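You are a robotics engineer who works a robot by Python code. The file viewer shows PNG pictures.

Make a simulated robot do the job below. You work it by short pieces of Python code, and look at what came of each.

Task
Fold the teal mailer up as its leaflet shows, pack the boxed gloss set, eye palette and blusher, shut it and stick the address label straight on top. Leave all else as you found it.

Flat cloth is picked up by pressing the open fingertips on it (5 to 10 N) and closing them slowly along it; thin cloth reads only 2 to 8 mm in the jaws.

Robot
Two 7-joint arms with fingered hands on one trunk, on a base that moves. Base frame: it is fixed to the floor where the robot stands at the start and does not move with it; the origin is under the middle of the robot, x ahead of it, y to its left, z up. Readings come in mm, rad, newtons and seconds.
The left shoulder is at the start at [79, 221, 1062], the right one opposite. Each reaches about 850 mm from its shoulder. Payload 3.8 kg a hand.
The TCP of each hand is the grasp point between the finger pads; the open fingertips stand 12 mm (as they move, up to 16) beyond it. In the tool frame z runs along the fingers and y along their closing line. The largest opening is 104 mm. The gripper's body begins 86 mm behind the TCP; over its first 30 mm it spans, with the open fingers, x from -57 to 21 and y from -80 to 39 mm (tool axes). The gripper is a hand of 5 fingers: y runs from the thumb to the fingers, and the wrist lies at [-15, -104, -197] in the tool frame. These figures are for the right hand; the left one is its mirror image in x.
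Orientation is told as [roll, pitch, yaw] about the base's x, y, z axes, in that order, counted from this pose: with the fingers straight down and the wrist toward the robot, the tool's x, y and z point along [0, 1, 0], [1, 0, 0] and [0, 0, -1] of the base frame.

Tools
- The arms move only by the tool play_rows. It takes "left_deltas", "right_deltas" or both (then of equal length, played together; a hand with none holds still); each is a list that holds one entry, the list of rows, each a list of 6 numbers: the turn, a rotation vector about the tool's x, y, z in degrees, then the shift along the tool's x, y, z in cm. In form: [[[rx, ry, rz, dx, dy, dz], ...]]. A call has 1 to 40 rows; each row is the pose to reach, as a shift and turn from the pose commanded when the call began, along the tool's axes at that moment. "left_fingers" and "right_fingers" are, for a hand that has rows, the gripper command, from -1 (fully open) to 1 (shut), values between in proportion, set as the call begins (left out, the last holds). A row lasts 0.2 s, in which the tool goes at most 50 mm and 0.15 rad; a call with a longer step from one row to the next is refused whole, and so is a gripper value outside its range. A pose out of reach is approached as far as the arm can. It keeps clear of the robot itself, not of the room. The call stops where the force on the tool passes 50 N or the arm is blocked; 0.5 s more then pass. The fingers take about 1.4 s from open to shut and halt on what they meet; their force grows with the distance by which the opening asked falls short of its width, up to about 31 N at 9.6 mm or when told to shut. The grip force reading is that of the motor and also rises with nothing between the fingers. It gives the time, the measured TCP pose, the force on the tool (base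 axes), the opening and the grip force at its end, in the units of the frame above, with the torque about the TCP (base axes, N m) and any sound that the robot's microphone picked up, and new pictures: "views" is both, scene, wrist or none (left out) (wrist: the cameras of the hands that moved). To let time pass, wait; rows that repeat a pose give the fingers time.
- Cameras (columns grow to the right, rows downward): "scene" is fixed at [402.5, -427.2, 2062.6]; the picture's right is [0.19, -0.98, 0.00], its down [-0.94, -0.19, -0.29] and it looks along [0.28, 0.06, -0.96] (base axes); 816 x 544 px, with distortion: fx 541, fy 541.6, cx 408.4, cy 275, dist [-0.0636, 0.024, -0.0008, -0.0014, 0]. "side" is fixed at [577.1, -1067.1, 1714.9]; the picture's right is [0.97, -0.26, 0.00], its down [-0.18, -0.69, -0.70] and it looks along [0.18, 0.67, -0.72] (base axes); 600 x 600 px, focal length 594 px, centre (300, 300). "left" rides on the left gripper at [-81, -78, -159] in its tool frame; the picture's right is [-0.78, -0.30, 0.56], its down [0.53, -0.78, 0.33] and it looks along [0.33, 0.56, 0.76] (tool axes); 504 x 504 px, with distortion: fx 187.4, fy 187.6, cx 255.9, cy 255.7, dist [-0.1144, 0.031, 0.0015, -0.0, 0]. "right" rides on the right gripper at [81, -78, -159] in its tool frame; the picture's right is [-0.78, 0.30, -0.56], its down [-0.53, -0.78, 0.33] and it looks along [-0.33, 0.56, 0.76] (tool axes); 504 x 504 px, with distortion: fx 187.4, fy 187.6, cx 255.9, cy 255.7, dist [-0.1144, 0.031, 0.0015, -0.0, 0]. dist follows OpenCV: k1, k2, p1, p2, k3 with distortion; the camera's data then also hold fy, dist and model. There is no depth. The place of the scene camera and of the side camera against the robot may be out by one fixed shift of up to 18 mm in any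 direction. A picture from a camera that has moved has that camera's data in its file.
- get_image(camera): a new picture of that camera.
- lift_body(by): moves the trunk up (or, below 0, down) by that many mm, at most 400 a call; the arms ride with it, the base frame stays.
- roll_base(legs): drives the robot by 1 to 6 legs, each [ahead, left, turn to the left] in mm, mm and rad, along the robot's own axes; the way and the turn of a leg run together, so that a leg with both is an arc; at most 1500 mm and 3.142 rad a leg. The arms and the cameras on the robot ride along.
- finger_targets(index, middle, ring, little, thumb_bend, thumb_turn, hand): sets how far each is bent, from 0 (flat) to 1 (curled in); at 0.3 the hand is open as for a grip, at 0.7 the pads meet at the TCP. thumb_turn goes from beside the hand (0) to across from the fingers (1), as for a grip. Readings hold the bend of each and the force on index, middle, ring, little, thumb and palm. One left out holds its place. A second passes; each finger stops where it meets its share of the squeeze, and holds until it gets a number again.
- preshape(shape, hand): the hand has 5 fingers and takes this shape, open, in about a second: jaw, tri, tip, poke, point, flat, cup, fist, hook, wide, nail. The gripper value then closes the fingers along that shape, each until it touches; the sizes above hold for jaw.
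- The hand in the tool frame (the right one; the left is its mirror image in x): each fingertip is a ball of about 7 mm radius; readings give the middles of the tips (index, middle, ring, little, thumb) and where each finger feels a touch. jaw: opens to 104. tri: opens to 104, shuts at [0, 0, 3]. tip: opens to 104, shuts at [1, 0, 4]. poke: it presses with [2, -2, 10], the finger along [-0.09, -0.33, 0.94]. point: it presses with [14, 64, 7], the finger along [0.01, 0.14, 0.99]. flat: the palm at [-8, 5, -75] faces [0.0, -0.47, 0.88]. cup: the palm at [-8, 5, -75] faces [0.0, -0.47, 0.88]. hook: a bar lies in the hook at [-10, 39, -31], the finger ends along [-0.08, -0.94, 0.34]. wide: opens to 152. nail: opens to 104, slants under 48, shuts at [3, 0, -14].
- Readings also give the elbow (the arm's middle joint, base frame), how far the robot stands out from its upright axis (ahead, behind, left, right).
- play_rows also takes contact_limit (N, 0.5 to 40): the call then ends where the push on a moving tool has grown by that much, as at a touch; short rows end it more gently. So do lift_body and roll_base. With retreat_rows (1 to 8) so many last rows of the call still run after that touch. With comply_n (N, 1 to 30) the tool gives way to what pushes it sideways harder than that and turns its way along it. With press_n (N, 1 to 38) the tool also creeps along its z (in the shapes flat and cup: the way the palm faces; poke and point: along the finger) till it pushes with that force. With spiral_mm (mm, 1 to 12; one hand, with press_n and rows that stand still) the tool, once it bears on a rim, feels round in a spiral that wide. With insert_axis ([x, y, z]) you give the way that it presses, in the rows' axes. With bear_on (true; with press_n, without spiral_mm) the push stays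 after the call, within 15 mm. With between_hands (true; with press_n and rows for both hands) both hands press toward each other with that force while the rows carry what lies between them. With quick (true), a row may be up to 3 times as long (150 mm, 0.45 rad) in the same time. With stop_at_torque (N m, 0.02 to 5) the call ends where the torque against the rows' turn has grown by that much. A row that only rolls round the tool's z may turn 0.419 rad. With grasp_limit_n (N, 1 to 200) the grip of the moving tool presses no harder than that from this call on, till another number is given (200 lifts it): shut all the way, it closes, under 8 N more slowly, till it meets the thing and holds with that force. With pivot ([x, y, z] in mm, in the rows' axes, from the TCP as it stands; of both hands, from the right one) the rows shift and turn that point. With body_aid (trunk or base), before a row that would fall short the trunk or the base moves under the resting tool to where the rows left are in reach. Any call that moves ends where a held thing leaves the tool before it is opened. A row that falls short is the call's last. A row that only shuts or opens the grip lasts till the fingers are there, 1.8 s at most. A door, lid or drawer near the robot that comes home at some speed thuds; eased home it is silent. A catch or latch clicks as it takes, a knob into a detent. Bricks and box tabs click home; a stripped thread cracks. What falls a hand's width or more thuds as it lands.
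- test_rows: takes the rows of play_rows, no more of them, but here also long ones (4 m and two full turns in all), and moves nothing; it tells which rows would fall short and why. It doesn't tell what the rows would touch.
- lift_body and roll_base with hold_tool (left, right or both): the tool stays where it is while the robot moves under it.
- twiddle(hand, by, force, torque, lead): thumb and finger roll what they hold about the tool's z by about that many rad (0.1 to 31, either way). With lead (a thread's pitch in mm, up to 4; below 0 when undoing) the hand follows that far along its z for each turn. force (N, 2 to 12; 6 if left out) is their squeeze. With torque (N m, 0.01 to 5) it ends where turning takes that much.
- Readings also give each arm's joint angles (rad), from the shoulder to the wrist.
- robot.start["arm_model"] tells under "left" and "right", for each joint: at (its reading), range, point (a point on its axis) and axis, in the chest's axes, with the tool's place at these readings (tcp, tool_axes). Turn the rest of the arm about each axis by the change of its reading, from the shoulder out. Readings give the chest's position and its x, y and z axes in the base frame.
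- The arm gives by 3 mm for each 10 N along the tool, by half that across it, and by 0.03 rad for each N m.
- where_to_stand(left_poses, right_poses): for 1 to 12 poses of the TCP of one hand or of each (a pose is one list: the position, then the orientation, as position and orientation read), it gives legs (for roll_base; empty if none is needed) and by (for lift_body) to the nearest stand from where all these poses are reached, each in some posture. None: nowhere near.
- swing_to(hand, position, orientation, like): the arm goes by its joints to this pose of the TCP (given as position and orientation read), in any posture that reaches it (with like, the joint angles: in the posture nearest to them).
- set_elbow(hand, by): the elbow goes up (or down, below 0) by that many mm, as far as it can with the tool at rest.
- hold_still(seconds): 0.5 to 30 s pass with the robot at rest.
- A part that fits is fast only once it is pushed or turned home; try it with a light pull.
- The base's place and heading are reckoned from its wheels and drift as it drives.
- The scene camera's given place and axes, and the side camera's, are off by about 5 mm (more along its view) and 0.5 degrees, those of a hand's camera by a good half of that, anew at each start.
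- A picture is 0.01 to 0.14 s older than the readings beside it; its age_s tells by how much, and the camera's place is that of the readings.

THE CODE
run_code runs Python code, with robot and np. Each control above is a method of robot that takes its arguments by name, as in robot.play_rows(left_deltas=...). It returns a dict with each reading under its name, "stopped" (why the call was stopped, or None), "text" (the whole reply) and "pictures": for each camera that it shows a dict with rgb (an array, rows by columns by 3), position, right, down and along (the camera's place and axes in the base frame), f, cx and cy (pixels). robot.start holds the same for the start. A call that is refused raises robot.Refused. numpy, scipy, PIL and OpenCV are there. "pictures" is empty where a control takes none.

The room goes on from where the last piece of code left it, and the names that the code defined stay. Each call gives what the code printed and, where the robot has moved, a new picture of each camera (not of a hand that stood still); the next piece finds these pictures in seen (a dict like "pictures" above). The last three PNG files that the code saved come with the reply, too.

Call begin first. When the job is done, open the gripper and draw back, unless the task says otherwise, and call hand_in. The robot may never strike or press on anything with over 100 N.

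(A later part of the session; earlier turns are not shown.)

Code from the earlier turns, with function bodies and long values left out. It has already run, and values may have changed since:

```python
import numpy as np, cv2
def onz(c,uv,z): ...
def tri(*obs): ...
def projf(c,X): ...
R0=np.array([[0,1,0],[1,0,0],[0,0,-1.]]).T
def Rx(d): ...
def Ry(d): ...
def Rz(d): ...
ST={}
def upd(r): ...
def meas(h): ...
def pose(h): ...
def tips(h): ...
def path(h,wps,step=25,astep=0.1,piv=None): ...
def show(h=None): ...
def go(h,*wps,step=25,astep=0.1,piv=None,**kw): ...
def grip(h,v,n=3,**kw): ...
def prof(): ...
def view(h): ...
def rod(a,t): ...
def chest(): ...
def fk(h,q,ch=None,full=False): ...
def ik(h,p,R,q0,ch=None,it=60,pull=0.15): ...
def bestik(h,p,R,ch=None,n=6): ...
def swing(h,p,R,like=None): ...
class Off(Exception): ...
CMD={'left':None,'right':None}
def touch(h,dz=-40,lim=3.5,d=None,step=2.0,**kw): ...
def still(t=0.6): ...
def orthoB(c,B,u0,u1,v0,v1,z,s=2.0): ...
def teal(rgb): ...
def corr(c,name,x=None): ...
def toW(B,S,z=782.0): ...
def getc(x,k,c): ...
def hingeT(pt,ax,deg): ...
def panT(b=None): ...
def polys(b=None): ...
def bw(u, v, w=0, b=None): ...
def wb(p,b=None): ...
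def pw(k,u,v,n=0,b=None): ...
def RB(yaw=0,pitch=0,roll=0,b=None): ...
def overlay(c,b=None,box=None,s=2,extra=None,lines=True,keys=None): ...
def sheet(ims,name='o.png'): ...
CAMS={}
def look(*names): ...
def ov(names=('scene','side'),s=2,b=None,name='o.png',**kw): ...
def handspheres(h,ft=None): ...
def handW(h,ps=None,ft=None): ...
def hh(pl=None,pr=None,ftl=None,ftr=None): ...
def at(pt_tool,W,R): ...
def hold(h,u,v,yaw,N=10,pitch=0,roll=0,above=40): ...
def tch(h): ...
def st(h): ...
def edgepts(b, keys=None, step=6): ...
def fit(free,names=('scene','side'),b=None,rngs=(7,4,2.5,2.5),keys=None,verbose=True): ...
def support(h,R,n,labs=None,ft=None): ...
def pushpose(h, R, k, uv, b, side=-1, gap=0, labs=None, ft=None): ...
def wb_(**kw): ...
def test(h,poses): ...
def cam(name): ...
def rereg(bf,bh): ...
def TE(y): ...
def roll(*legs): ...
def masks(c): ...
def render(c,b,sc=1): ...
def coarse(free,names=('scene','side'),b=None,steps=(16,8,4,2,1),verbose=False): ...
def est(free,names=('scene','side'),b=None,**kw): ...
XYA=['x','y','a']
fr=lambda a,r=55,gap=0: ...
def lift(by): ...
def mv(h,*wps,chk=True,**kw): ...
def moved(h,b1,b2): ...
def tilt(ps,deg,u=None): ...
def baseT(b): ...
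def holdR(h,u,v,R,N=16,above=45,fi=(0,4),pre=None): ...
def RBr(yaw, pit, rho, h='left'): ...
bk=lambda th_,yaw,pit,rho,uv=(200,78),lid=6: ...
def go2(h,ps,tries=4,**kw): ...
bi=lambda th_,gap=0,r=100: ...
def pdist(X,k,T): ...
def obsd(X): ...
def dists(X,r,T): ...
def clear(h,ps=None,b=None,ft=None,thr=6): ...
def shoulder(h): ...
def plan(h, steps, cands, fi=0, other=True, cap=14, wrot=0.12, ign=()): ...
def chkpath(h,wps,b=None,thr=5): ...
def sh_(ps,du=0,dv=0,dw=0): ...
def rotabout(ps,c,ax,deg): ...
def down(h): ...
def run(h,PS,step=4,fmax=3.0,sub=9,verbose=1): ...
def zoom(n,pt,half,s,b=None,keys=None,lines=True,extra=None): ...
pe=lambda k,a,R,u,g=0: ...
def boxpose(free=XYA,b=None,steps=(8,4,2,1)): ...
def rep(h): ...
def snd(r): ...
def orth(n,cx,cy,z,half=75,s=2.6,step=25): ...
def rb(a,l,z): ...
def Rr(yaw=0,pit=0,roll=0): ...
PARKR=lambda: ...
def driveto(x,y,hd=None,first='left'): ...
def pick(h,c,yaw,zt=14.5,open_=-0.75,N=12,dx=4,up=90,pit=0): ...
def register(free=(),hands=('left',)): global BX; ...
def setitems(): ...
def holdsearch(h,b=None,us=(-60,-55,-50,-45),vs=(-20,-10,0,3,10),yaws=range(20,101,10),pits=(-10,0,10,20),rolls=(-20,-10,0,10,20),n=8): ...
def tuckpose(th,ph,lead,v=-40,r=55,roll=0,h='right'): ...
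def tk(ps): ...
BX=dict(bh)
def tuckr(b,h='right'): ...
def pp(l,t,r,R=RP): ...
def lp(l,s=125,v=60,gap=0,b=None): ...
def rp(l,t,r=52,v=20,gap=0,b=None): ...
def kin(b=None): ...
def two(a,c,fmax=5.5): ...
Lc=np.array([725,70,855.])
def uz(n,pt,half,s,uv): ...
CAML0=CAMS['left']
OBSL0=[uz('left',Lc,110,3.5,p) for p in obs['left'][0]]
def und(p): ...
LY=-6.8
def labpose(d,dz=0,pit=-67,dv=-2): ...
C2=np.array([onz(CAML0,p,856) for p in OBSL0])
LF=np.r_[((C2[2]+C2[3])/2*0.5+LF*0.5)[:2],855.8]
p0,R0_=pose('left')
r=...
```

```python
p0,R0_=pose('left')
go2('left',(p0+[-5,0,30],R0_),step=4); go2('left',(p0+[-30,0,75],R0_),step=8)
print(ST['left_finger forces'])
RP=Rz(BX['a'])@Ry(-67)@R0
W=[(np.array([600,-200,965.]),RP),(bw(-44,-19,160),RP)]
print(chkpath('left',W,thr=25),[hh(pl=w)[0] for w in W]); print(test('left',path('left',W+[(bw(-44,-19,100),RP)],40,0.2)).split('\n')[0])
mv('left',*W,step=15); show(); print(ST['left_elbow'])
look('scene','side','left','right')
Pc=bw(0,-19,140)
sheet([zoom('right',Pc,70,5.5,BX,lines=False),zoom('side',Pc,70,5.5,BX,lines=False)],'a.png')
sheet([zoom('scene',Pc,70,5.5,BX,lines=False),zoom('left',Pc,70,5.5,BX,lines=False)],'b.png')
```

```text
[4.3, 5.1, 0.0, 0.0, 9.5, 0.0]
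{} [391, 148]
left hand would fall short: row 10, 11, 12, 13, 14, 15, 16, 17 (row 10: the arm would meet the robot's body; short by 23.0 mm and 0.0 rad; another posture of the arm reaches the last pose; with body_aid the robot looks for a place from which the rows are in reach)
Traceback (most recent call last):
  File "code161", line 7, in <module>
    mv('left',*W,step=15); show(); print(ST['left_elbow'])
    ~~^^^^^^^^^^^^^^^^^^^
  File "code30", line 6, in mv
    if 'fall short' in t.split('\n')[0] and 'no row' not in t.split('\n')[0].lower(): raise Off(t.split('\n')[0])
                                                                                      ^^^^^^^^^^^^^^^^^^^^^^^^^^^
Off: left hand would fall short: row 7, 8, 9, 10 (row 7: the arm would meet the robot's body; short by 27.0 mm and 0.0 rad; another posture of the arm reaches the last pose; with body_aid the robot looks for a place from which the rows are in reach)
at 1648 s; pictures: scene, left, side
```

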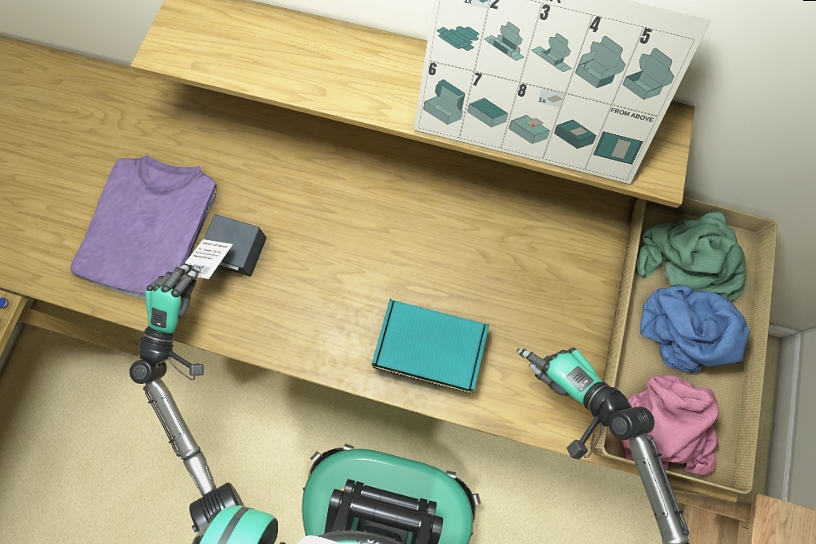

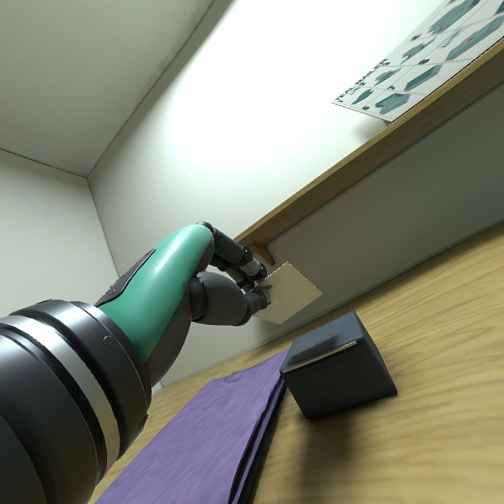

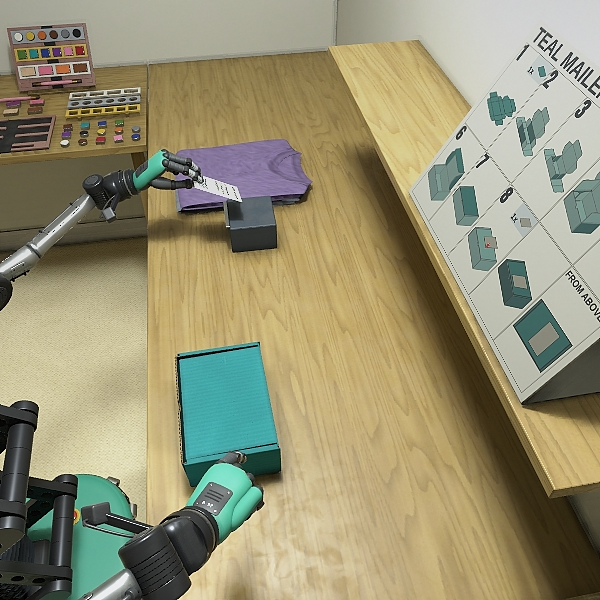

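```python
p0,R0_=pose('left')
mv('left',(np.array([640,0,1030.]),RP),step=12)
mv('right',(bw(0,-250,240),RB(55,-15)))
roll([-70,-30,0]); lift(-70)
r=upd(robot.set_elbow(hand='left',by=100)); CMD['left']=None
show(); print(ST['left_elbow'],ST['chest position'])
W=[(np.array([570,-250,980.]),RP),(bw(-44,-19,185),RP)]
print(chkpath('left',W,thr=25),[hh(pl=w)[0] for w in W]); print(test('left',path('left',W+[(bw(-44,-19,100),RP)],40,0.2)).split('\n')[0])
```

```text
roll None [26.0, -448.2, -0.056]
lift None [51.7, -449.2, 1105.2]
L p [570.5 -25.9 959.8] o [  0.1 -66.9  -5.2] F [-0.1 -0.9  0.1] open 0.1 ff [3.9, 4.9, 0.0, 0.0, 8.9, 0.0] q [ 60 -20  83 117  53 -91 -81]
R p [ 512.5 -734.9  952.4] o [  0.  -15.2  50.4] F [ 0.4  0.  -0.8] open 0.0 ff [0.0, 0.1, 0.0, 0.0, 0.1, 0.1] q [ 45  81 -26 112 112 -54 -34]
[314.1, -316.3, 909.1] [51.5, -447.9, 1104.2]
{} [364, 179]
every row is in reach
at 1657 s; pictures: scene, right, left, side
```

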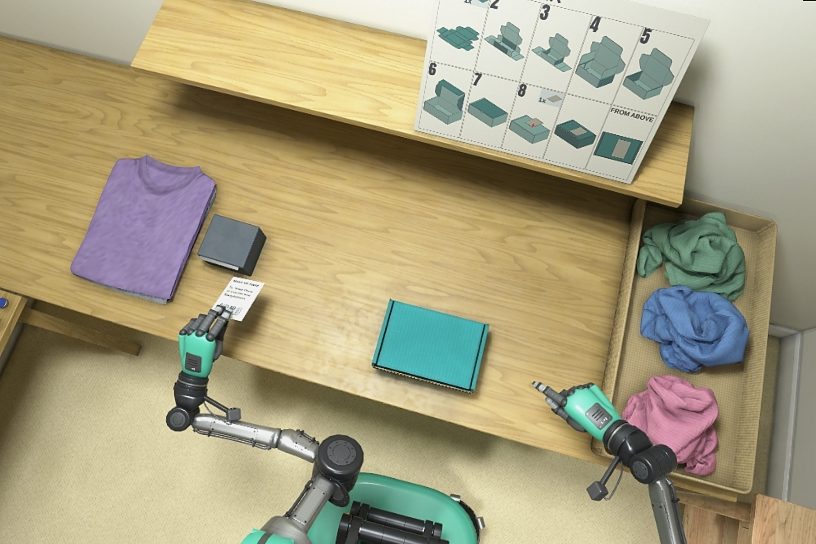

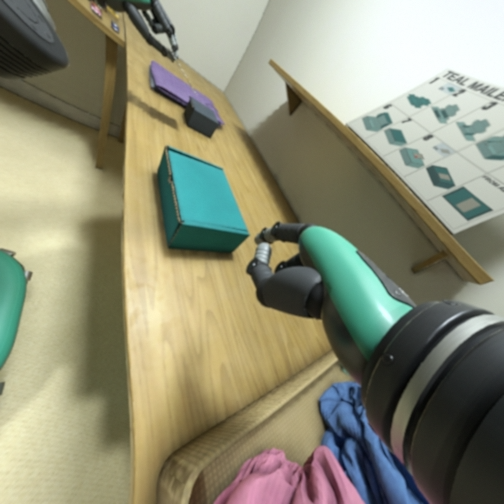

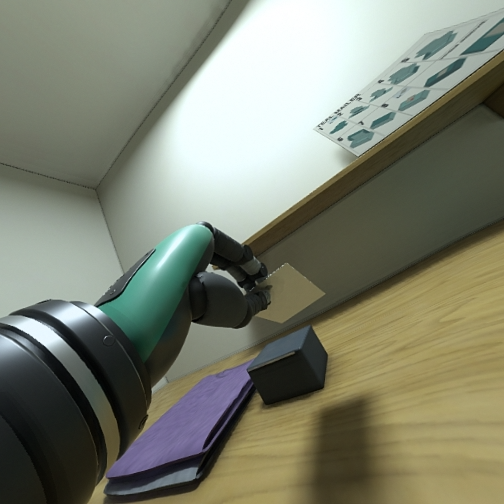

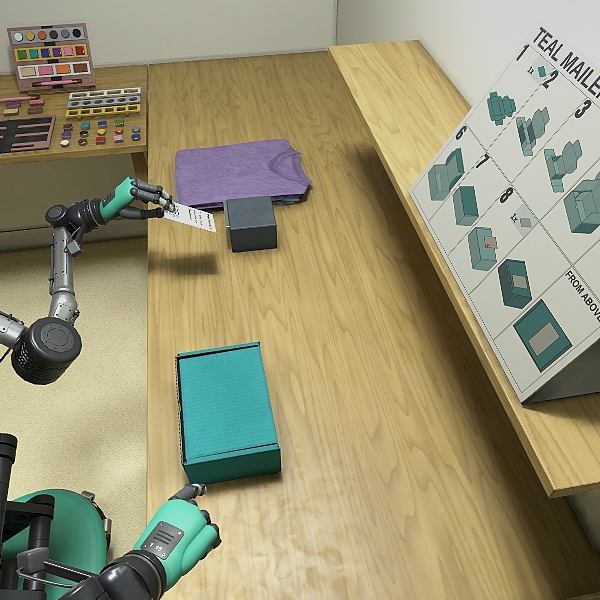

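```python
r=upd(robot.set_elbow(hand='left',by=-120)); CMD['left']=None; show('left'); print(ST['left_elbow'])
mv('left',(np.array([600,-170,980.]),RP),step=15); show('left'); print(ST['left_elbow'])
print(np.round(shoulder('left')))
```

```text
L p [570.3 -25.6 959.3] o [  0.2 -66.6  -5.2] F [0.3 0.5 0.3] open 0.1 ff [3.8, 4.9, 0.1, 0.0, 8.6, 0.1] q [ 25  -7  56 117  74 -61 -66]
[184.3, -243.9, 815.0]
L p [ 601.  -166.9  981.1] o [  0.5 -67.1  -5.3] F [0.2 0.1 0.1] open 0.1 ff [3.8, 4.8, 0.0, 0.0, 8.8, 0.1] q [  5   2  21 129  52 -26 -39]
[101.0, -206.9, 804.5]
[ 103. -230. 1097.]
at 1661 s; pictures: scene, left, side
```

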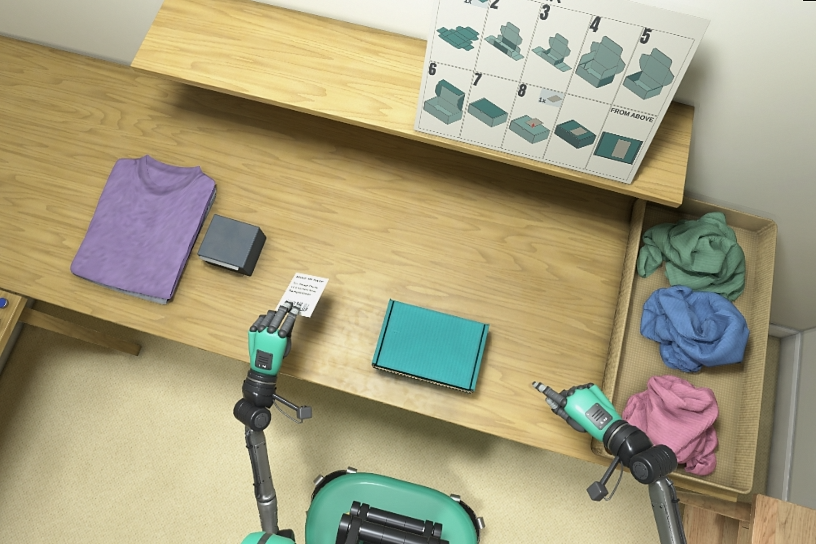

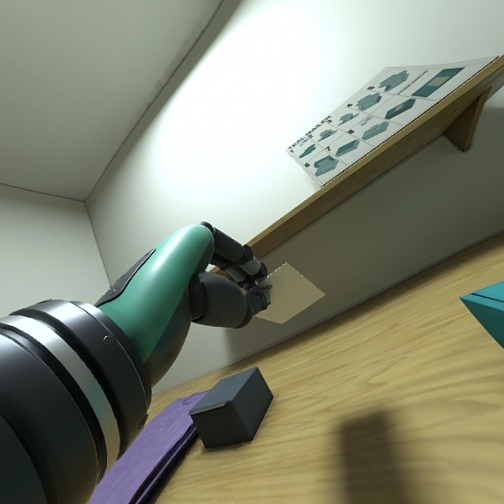

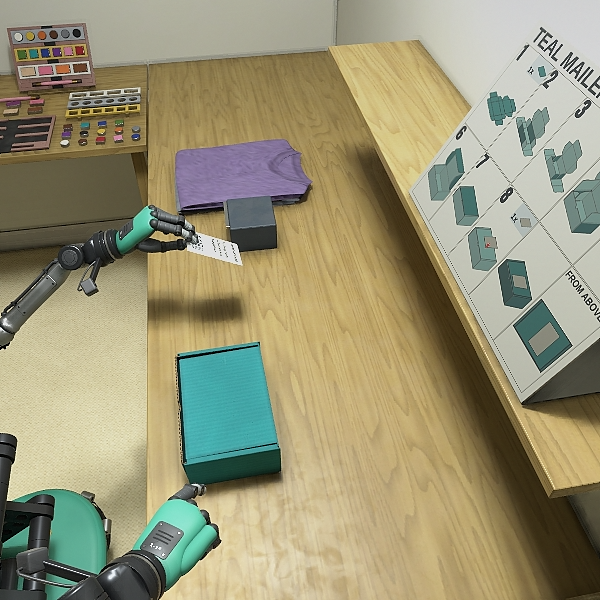

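```python
mv('left',(np.array([590,-260,985.]),RP),step=15)
r=upd(robot.set_elbow(hand='left',by=60)); CMD['left']=None; show('left'); print(ST['left_elbow'])
W=[(bw(-44,-19,190),RP)]
print(test('left',path('left',W+[(bw(-44,-19,100),RP)],40,0.2)).split('\n')[0])
mv('left',*W,step=15); show('left'); print(ST['left_elbow'])
Wr=[(bw(60,-200,150),RB(70,-15))]
print(hh(pr=Wr[0]),chkpath('right',Wr,thr=20)); mv('right',*Wr)
look('scene','side','left','right')
Pc=bw(0,-19,150)
sheet([zoom('right',Pc,70,5.5,BX,lines=False),zoom('side',Pc,70,5.5,BX,lines=False)],'a.png')
sheet([zoom('scene',Pc,70,5.5,BX,lines=False),zoom('left',Pc,70,5.5,BX,lines=False)],'b.png')
```

```text
L p [ 588.8 -261.   985.4] o [ -0.7 -67.2  -4.2] F [-0.3  0.2  0.6] open 0.1 ff [3.8, 4.9, 0.1, 0.0, 8.6, 0.0] q [  3  37  -8 135 -41 -31  69]
[105.8, -58.0, 858.2]
every row is in reach
L p [ 558.4 -478.2  970.9] o [  0.6 -66.9  -5.1] F [-0.1  0.5 -0.4] open 0.1 ff [3.8, 4.8, 0.0, 0.0, 8.6, 0.0] q [ 21  12 -47 123 -67 -52  63]
[177.7, -191.2, 815.0]
(139, 't0', 't0') {}
at 1670 s; pictures: scene, right, left, side, a.png, b.png
```

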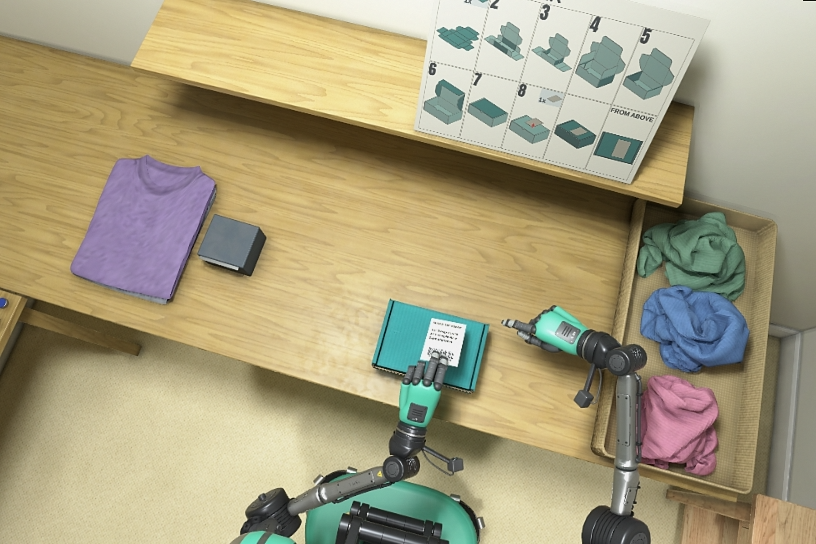

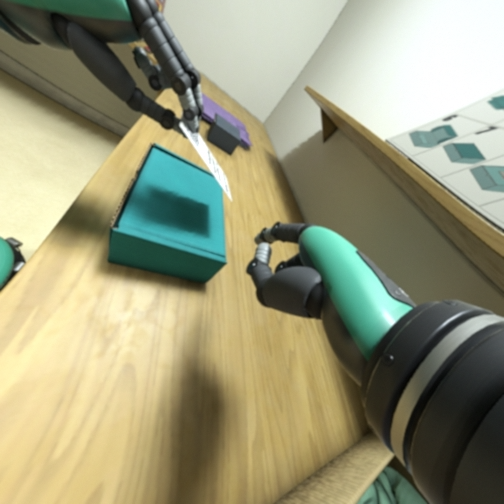

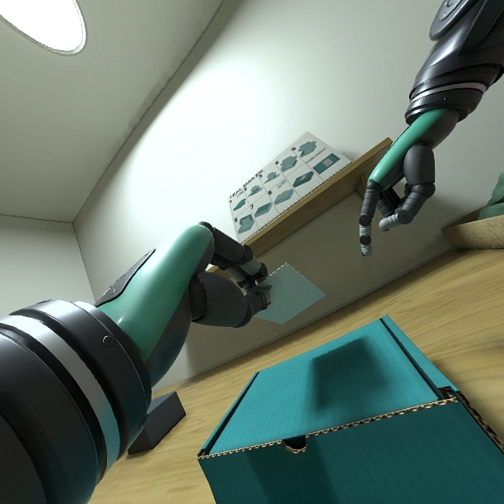

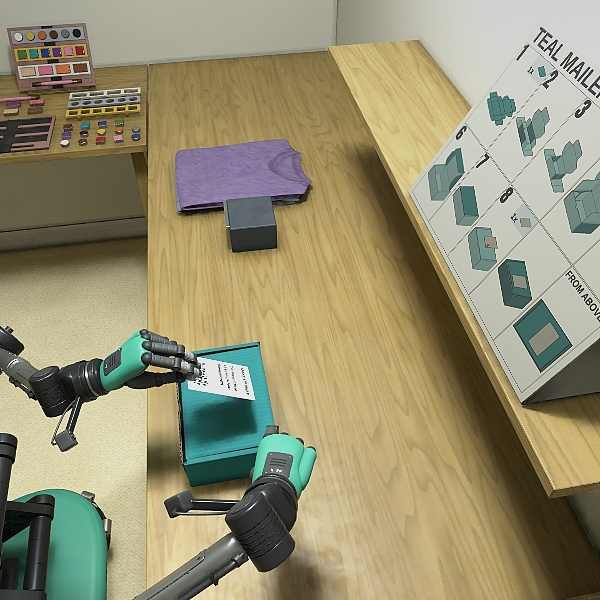

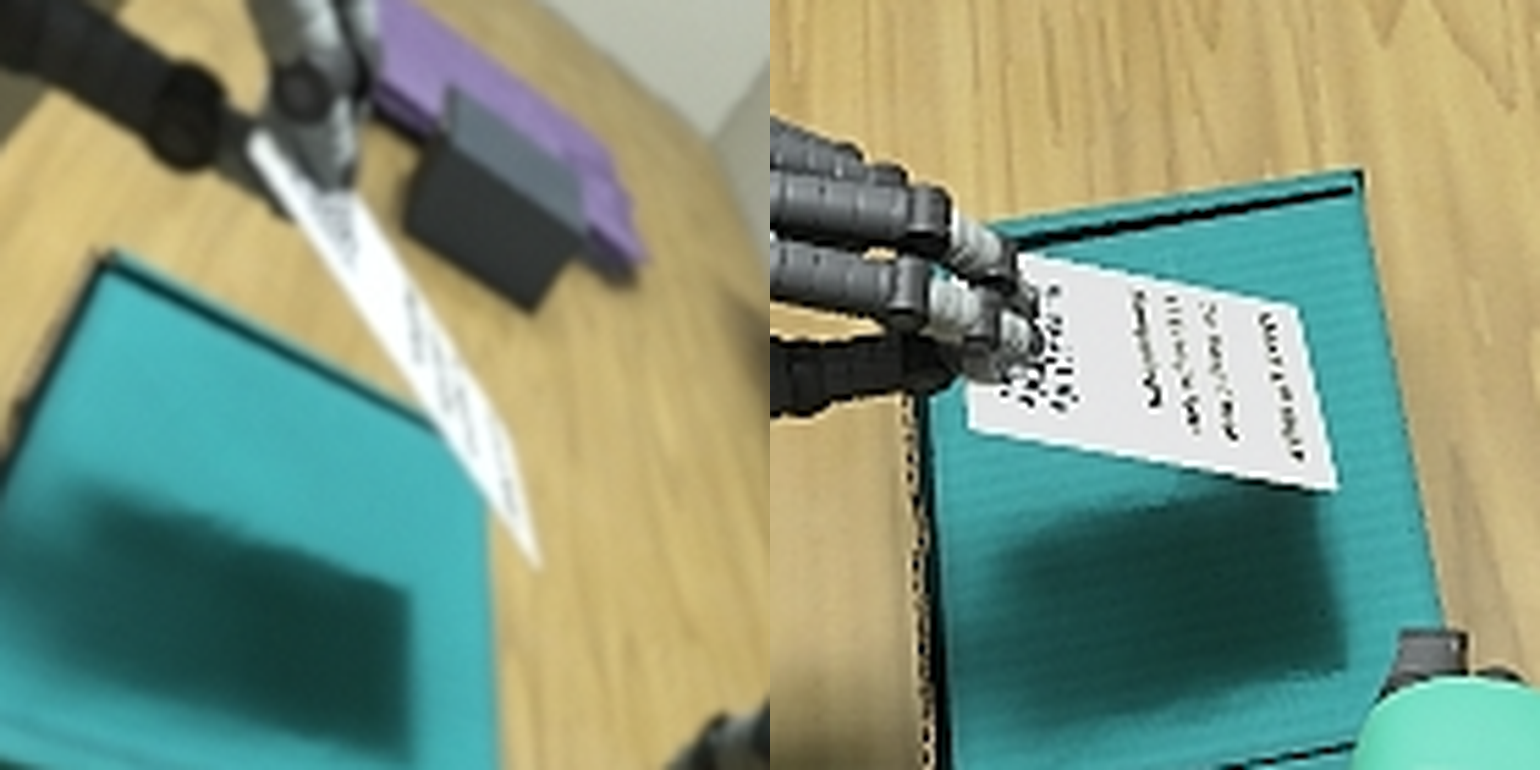

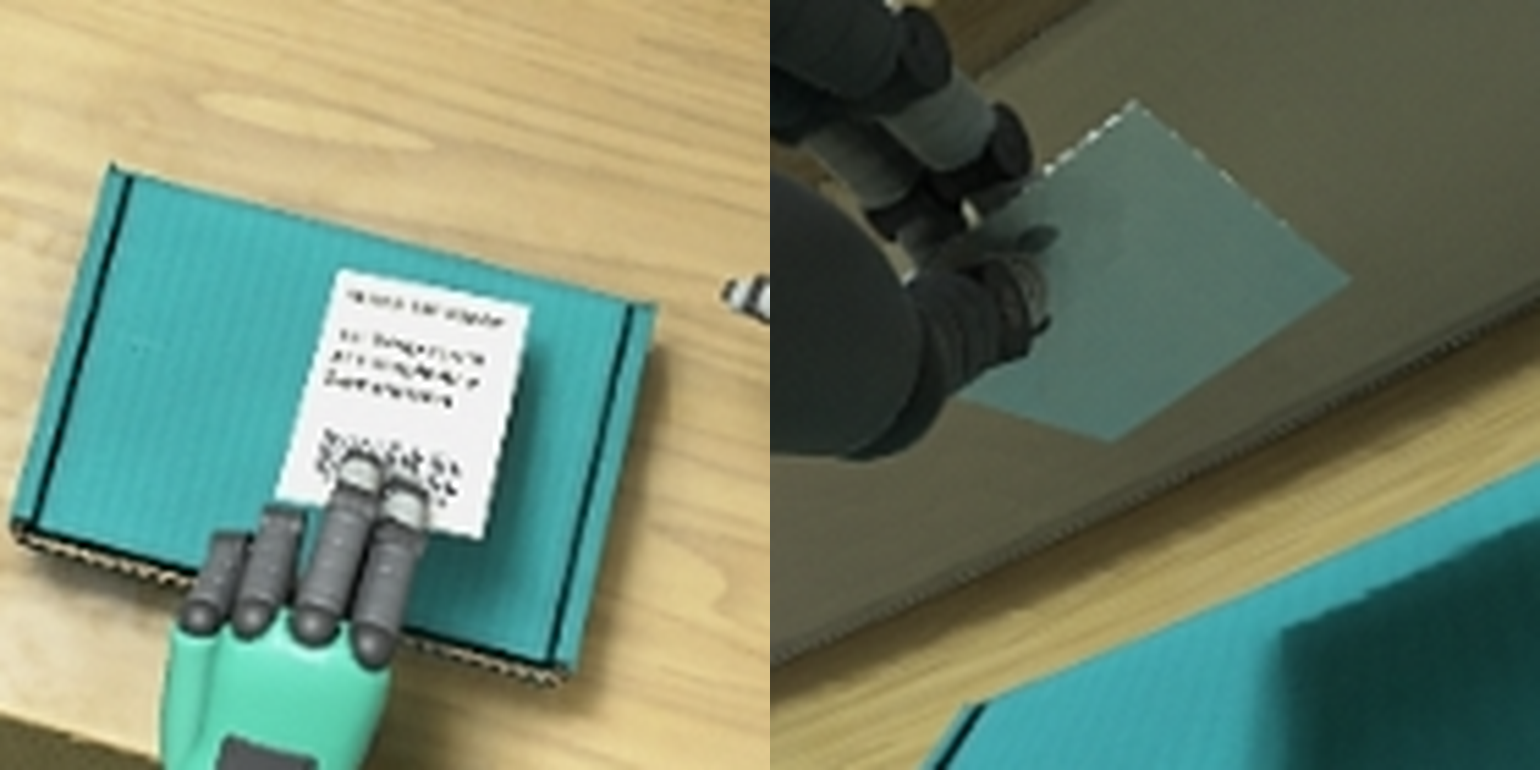

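```python
from scipy.ndimage import map_coordinates
from scipy.optimize import least_squares
def labT(x,b=None):
    b=b or BX; R=Rz(b['a']+x[3])@Ry(x[4])@Rx(x[5]); return np.array([b['x'],b['y'],bw(0,0,0)[2]])+Rz(b['a'])@np.array(x[:3]),R
def labfit(x0,b=None,names=('scene','side'),LW=(115,76),freeLW=False,rngs=(6,3.5,2.5,2.5),fix=()):
    x=np.r_[np.array(x0,float)[:6],LW]
    def E(x):
        L,W=x[6]/2,x[7]/2; t=np.linspace(-.9,.9,22); o=np.ones_like(t)
        P=np.vstack([np.c_[L*o,W*t],np.c_[-L*o,W*t],np.c_[L*t,W*o],np.c_[L*t,-W*o]]); N=np.repeat([[1,0],[-1,0],[0,1],[0,-1]],len(t),0)
        p,R=labT(x,b); f=lambda A:np.c_[A,np.zeros(len(A))]@R.T
        return p+f(P),f(N),f(np.c_[-N[:,1],N[:,0]])
    for rg in rngs:
        X,N,Tn=E(x); M=[]
        for n in names:
            c=CAMS[n]; I=c['rgb'][...,0].astype(float); G=c['rgb'][...,1].astype(float); u=projf(c,X); tt=projf(c,X+Tn)-u
            nn=np.c_[-tt[:,1],tt[:,0]]; nn/=np.linalg.norm(nn,axis=1)[:,None]; nn*=np.sign(((projf(c,X+N)-u)*nn).sum(1))[:,None]
            ts=np.arange(-rg,rg+.01,.25); q=u[:,None]+nn[:,None]*ts[None,:,None]
            v=map_coordinates(I,[q[...,1],q[...,0]],order=1); g=map_coordinates(G,[q[:,-1,1],q[:,-1,0]],order=1)
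            idx=np.where((v.max(1)>195)&(v[:,-1]<110)&(g>v[:,-1]+35))[0]; off=[]
            for i in idx:
                th=(v[i].max()+v[i,-1])/2; j=np.where(v[i]>th)[0][-1]; off.append(ts[j]+.25*(v[i,j]-th)/(v[i,j]-v[i,j+1]))
            M.append((c,idx,u[idx]+nn[idx]*np.array(off).reshape(-1,1),nn[idx]))
        fr=[i for i in range(8 if freeLW else 6) if i not in fix]; xs=x.copy()
        def res(z):
            y=xs.copy(); y[fr]=z; X=E(y)[0]
            return np.r_[np.concatenate([((projf(c,X[idx])-uu)*nn).sum(1) for c,idx,uu,nn in M if len(idx)]),(z-xs[fr])*0.02]
        so=least_squares(res,x[fr],loss='soft_l1',f_scale=0.4); x[fr]=so.x
    print('label u,v,w,yaw,pitch,roll,L,W',np.round(x,1),'n',[len(m[1]) for m in M],'med',np.round(np.median(np.abs(so.fun)),2))
    return x
def labC(x,b=None):
    p,R=labT(x,b); return np.array([p+R@[sx*x[6]/2,sy*x[7]/2,0] for sx,sy in((1,1),(1,-1),(-1,-1),(-1,1))])
bf=fit(XYA,rngs=(4,2.5,2.5))
ob={'scene':[(339,268),(530,306),(483,540),(274,497)],'side':[(1298-770,305),(1338-770,491),(968-770,428),None]}
Cc=[tri((CAMS['scene'],uz('scene',Pc,70,5.5,ob['scene'][i])),(CAMS['side'],uz('side',Pc,70,5.5,ob['side'][i])))[0] for i in range(3)]
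print(np.round(wb(np.array(Cc)),1)); cen=wb((Cc[0]+Cc[2])/2)
xl=labfit([*cen,0,33,0],bf,freeLW=True)
print(np.round(wb(labC(xl,bf)),1)); print(np.round(wb(tips('left')[[0,1,4]]),1))
ims=[zoom(n,Pc,60,6,bf,lines=True,keys=['lid','front','outL','outR'],extra=np.vstack([labC(xl,bf),tips('right')[:1],tips('left')[[0,4]]])) for n in('scene','side')]; sheet(ims,'a.png')
ims=[zoom(n,Pc,120,3,bf,lines=True,keys=['lid','front','outL','outR'],extra=labC(xl,bf)) for n in('left','right')]; sheet(ims,'b.png')
```

```text
fit {'x': 603.1, 'y': -460.9, 'a': -4.8} n 453 med 0.4
[[ 44.5  13.6 139.2]
 [ 47.5 -63.  146.3]
 [-54.1 -63.8 204.3]]
label u,v,w,yaw,pitch,roll,L,W [ -4.8 -24.9 171.3  -0.   29.5  -5.9 116.6  77.2] n [72, 61] med 0.13
[[ 44.2  13.5 139.1]
 [ 47.9 -63.3 146.1]
 [-53.5 -63.1 203.4]
 [-57.3  13.7 196.5]]
[[-38.3 -30.  194.3]
 [-38.4 -13.5 192.7]
 [-43.5 -20.7 183.8]]
at 1670 s; pictures: a.png, b.png
```

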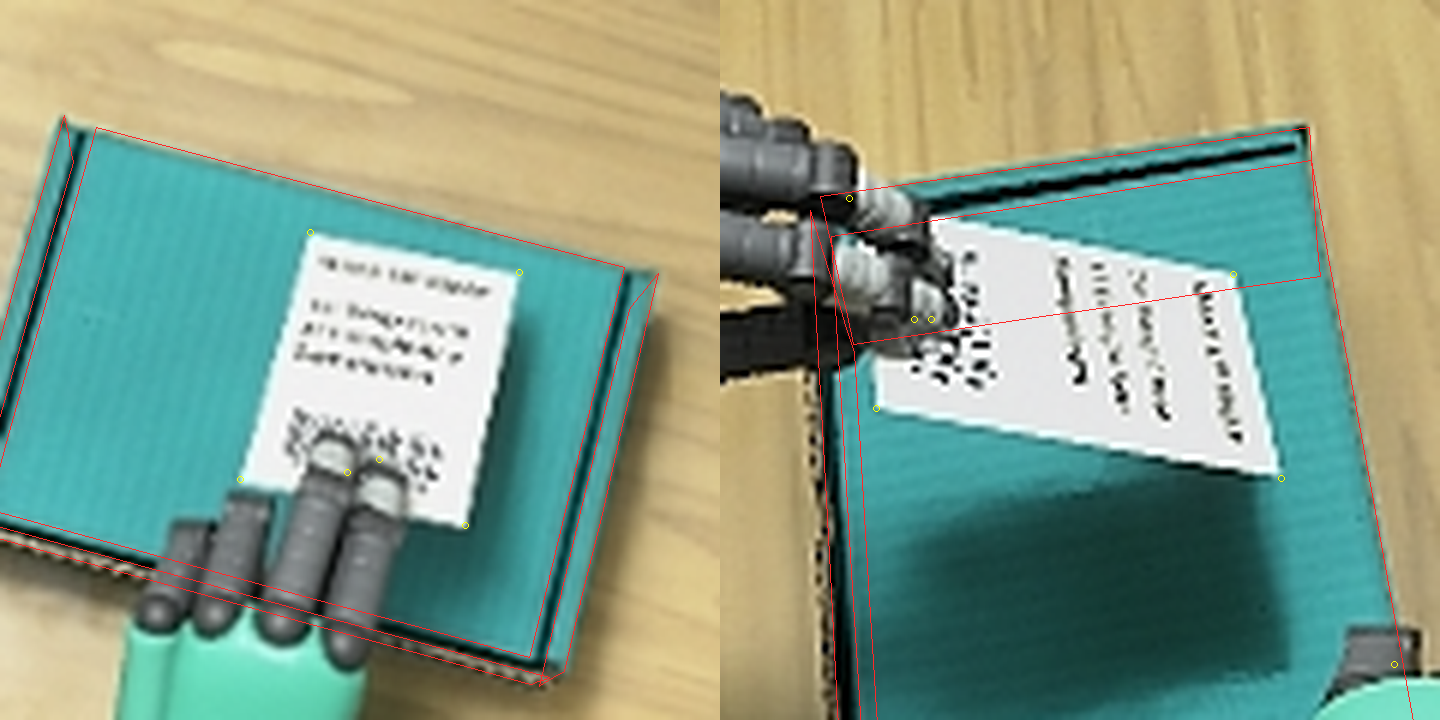

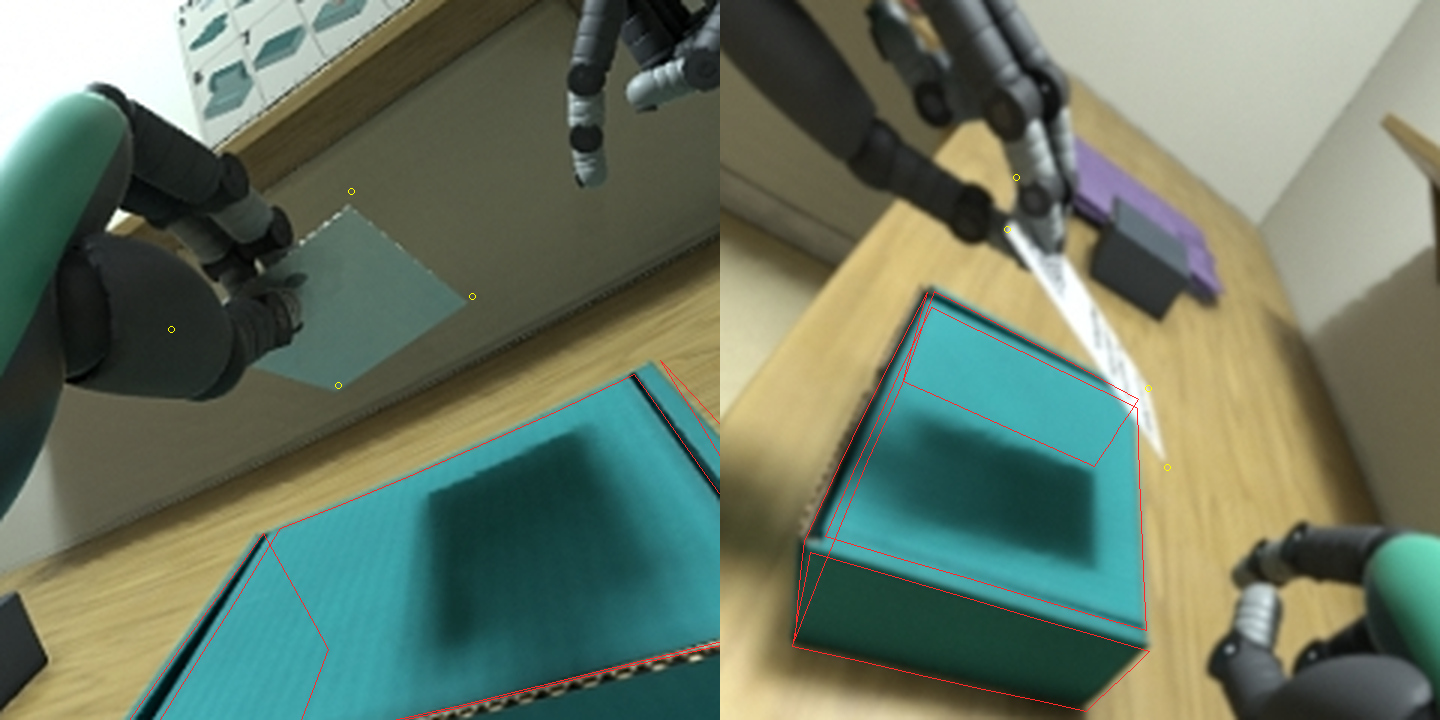

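```python
BX.update(x=bf['x'],y=bf['y'],a=bf['a'])
def labmove(xcur,xt):
    p0,Ra=labT(xcur); p1,Rb=labT(xt); D=Rb@Ra.T; p,R=meas('left'); return (p1+D@(p-p0),D@R)
def labtgt(pit,gap): return [58-57.5*np.cos(np.radians(pit)),-19.3,76+3+gap+57.5*np.sin(np.radians(pit)),0,pit,0]
ps=labmove(xl,labtgt(19,18)); ps0=labmove(xl,labtgt(19,-2))
print(np.round(wb(ps0[0]),1),clear('left',ps0,thr=15),np.round(wb(ps0[0]+ps0[1]@[15,-104,-197])))
print(test('left',path('left',[ps,ps0],20,0.1)).split('\n')[0])
x0=labtgt(19,18)
mv('left',ps,step=6,astep=0.04); still(); show('left')
look('scene','side','left','right')
xl=labfit(x0,LW=(116.5,77.2),rngs=(6,4,2.5,2.5))
print(np.round(wb(labC(xl)),1))
Pc=bw(0,-19,100)
sheet([zoom('right',Pc,70,5.5,BX,lines=False),zoom('scene',Pc,70,5.5,BX,lines=False,extra=labC(xl))],'a.png')
```

```text
[-37.7 -15.3 107.4] {'front:th': -3, 'lid:th': 3, 'tuck:th': 3} [-252.   12.   51.]
every row is in reach
L p [ 564.5 -470.8  907.8] o [ 23.9 -75.9 -29.8] F [-0.2 -0.4  0.4] open 0.1 ff [3.9, 4.8, 0.0, 0.0, 8.7, 0.0] q [ 22  21 -52 111 -92 -50  91]
label u,v,w,yaw,pitch,roll,L,W [  4.7 -18.5 114.5   0.2  19.2   0.6 116.5  77.2] n [75, 49] med 0.1
[[ 59.7  20.3  95.7]
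 [ 59.7 -56.9  95. ]
 [-50.3 -57.2 133.3]
 [-50.4  19.9 134. ]]
at 1673 s; pictures: scene, left, side, a.png
```

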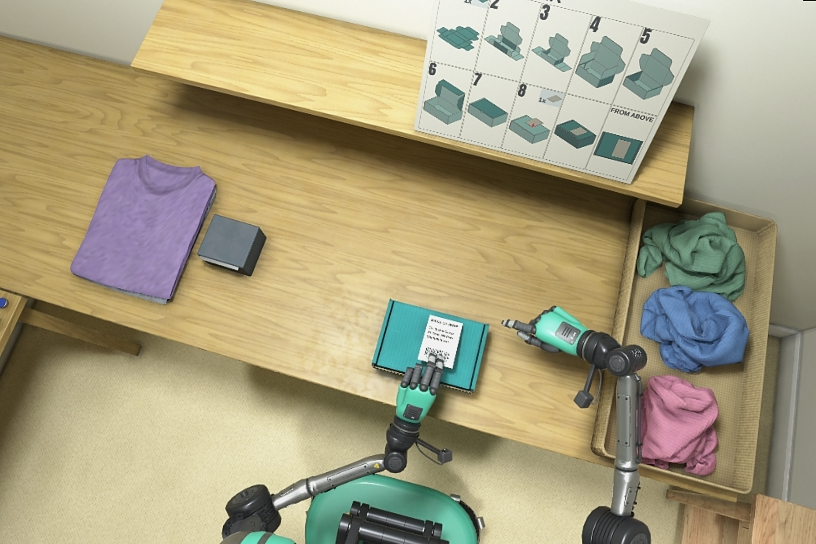

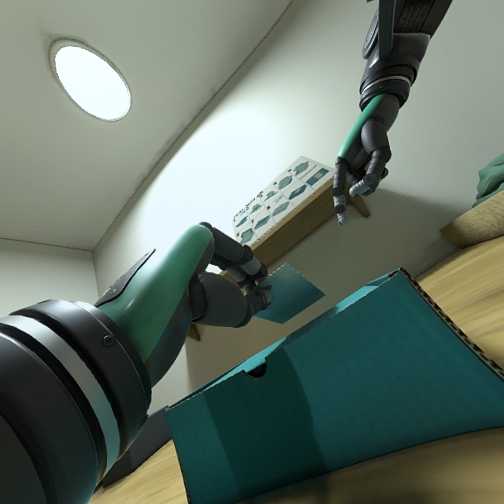

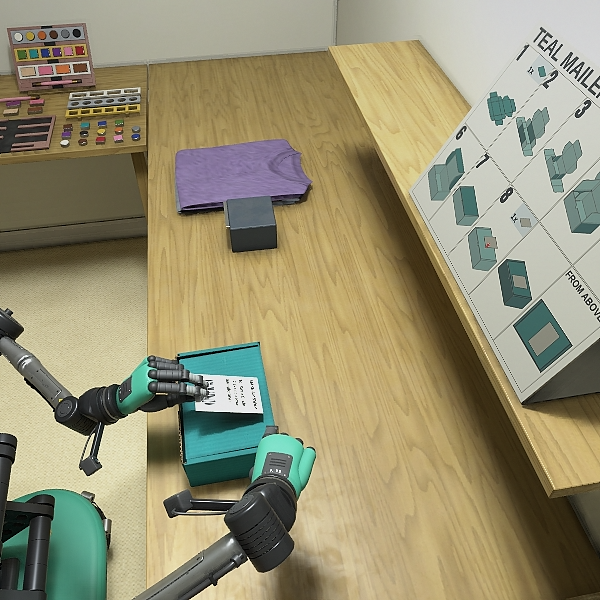

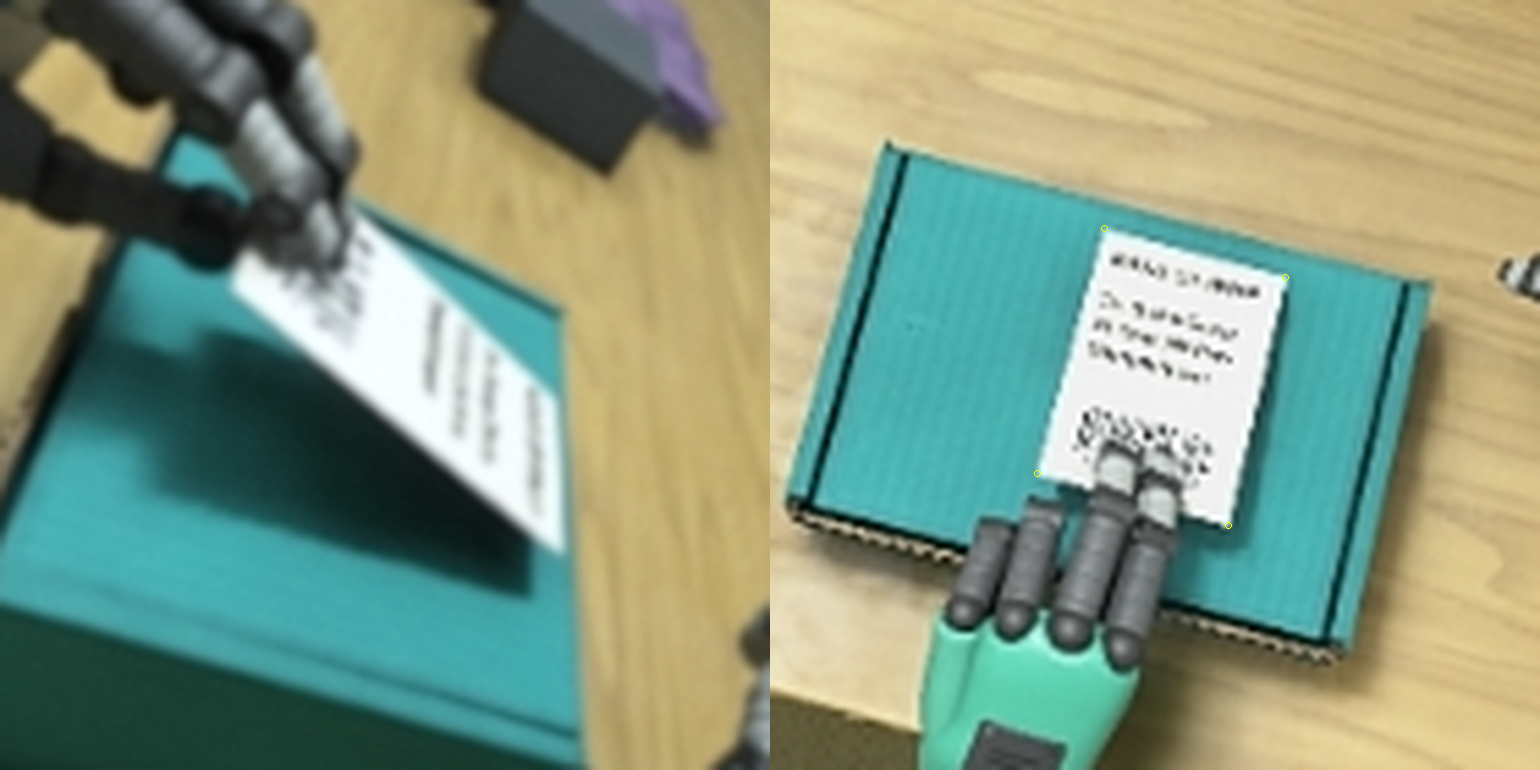

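```python
t1=labtgt(23,7); t1[0]-=0.8
mv('left',labmove(xl,t1),step=3,astep=0.03); still(); st('left')
look('scene','side','left','right')
xl=labfit(t1,LW=(116.5,77.2),rngs=(5,3,2.5)); print(np.round(wb(labC(xl)),1), clear('left',thr=15))
def labzoom():
    sheet([zoom('right',bw(0,-19,90),70,5.5,BX,lines=False),zoom('left',bw(0,-19,90),70,5.5,BX,lines=False)],'a.png')
t2=labtgt(23,-1); t2[0]-=0.8
mv('left',labmove(xl,t2),step=2,astep=0.03); still(); st('left')
look('scene','side','left','right')
xl=labfit(t2,LW=(116.5,77.2),rngs=(5,3,2.5)); print(np.round(wb(labC(xl)),1), clear('left',thr=15))
labzoom()
```

```text
L tips [[-32.6, -23.6, 126.9], [-36.2, -13.4, 116.6]] F [ 0.4  0.1 -0.3] ff [3.8, 4.8, 0.0, 0.0, 8.6, 0.1] touch {0: array([-34.9, -23.3, 122.2]), 1: array([-34.1,  -5.6, 121.5]), 4: array([-33.8, -13.9, 121.1])}
label u,v,w,yaw,pitch,roll,L,W [  3.8 -19.1 107.6  -0.1  22.9  -0.1 116.5  77.2] n [73, 47] med 0.1
[[ 57.5  19.5  85. ]
 [ 57.5 -57.7  85.1]
 [-49.9 -57.6 130.3]
 [-49.9  19.6 130.2]] {'front:th': 14}
L tips [[-31.8, -23.1, 121.2], [-35.5, -12.9, 110.9]] F [-0.9 -0.6 -0.7] ff [3.9, 4.8, 0.0, 0.0, 8.6, 0.1] touch {0: array([-33.2, -22.9, 116.8]), 1: array([-33.5,  -5.5, 116.1]), 4: array([-33.2, -14. , 115.1])}
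label u,v,w,yaw,pitch,roll,L,W [  4.6 -19.1 101.7  -0.1  22.7  -0.6 116.5  77.2] n [72, 48] med 0.09
[[ 58.2  19.4  78.8]
 [ 58.4 -57.8  79.6]
 [-49.1 -57.6 124.6]
 [-49.2  19.6 123.8]] {'front:th': 9, 'lid:th': 14, 'tuck:th': 14}
at 1677 s; pictures: scene, left, side, a.png
```

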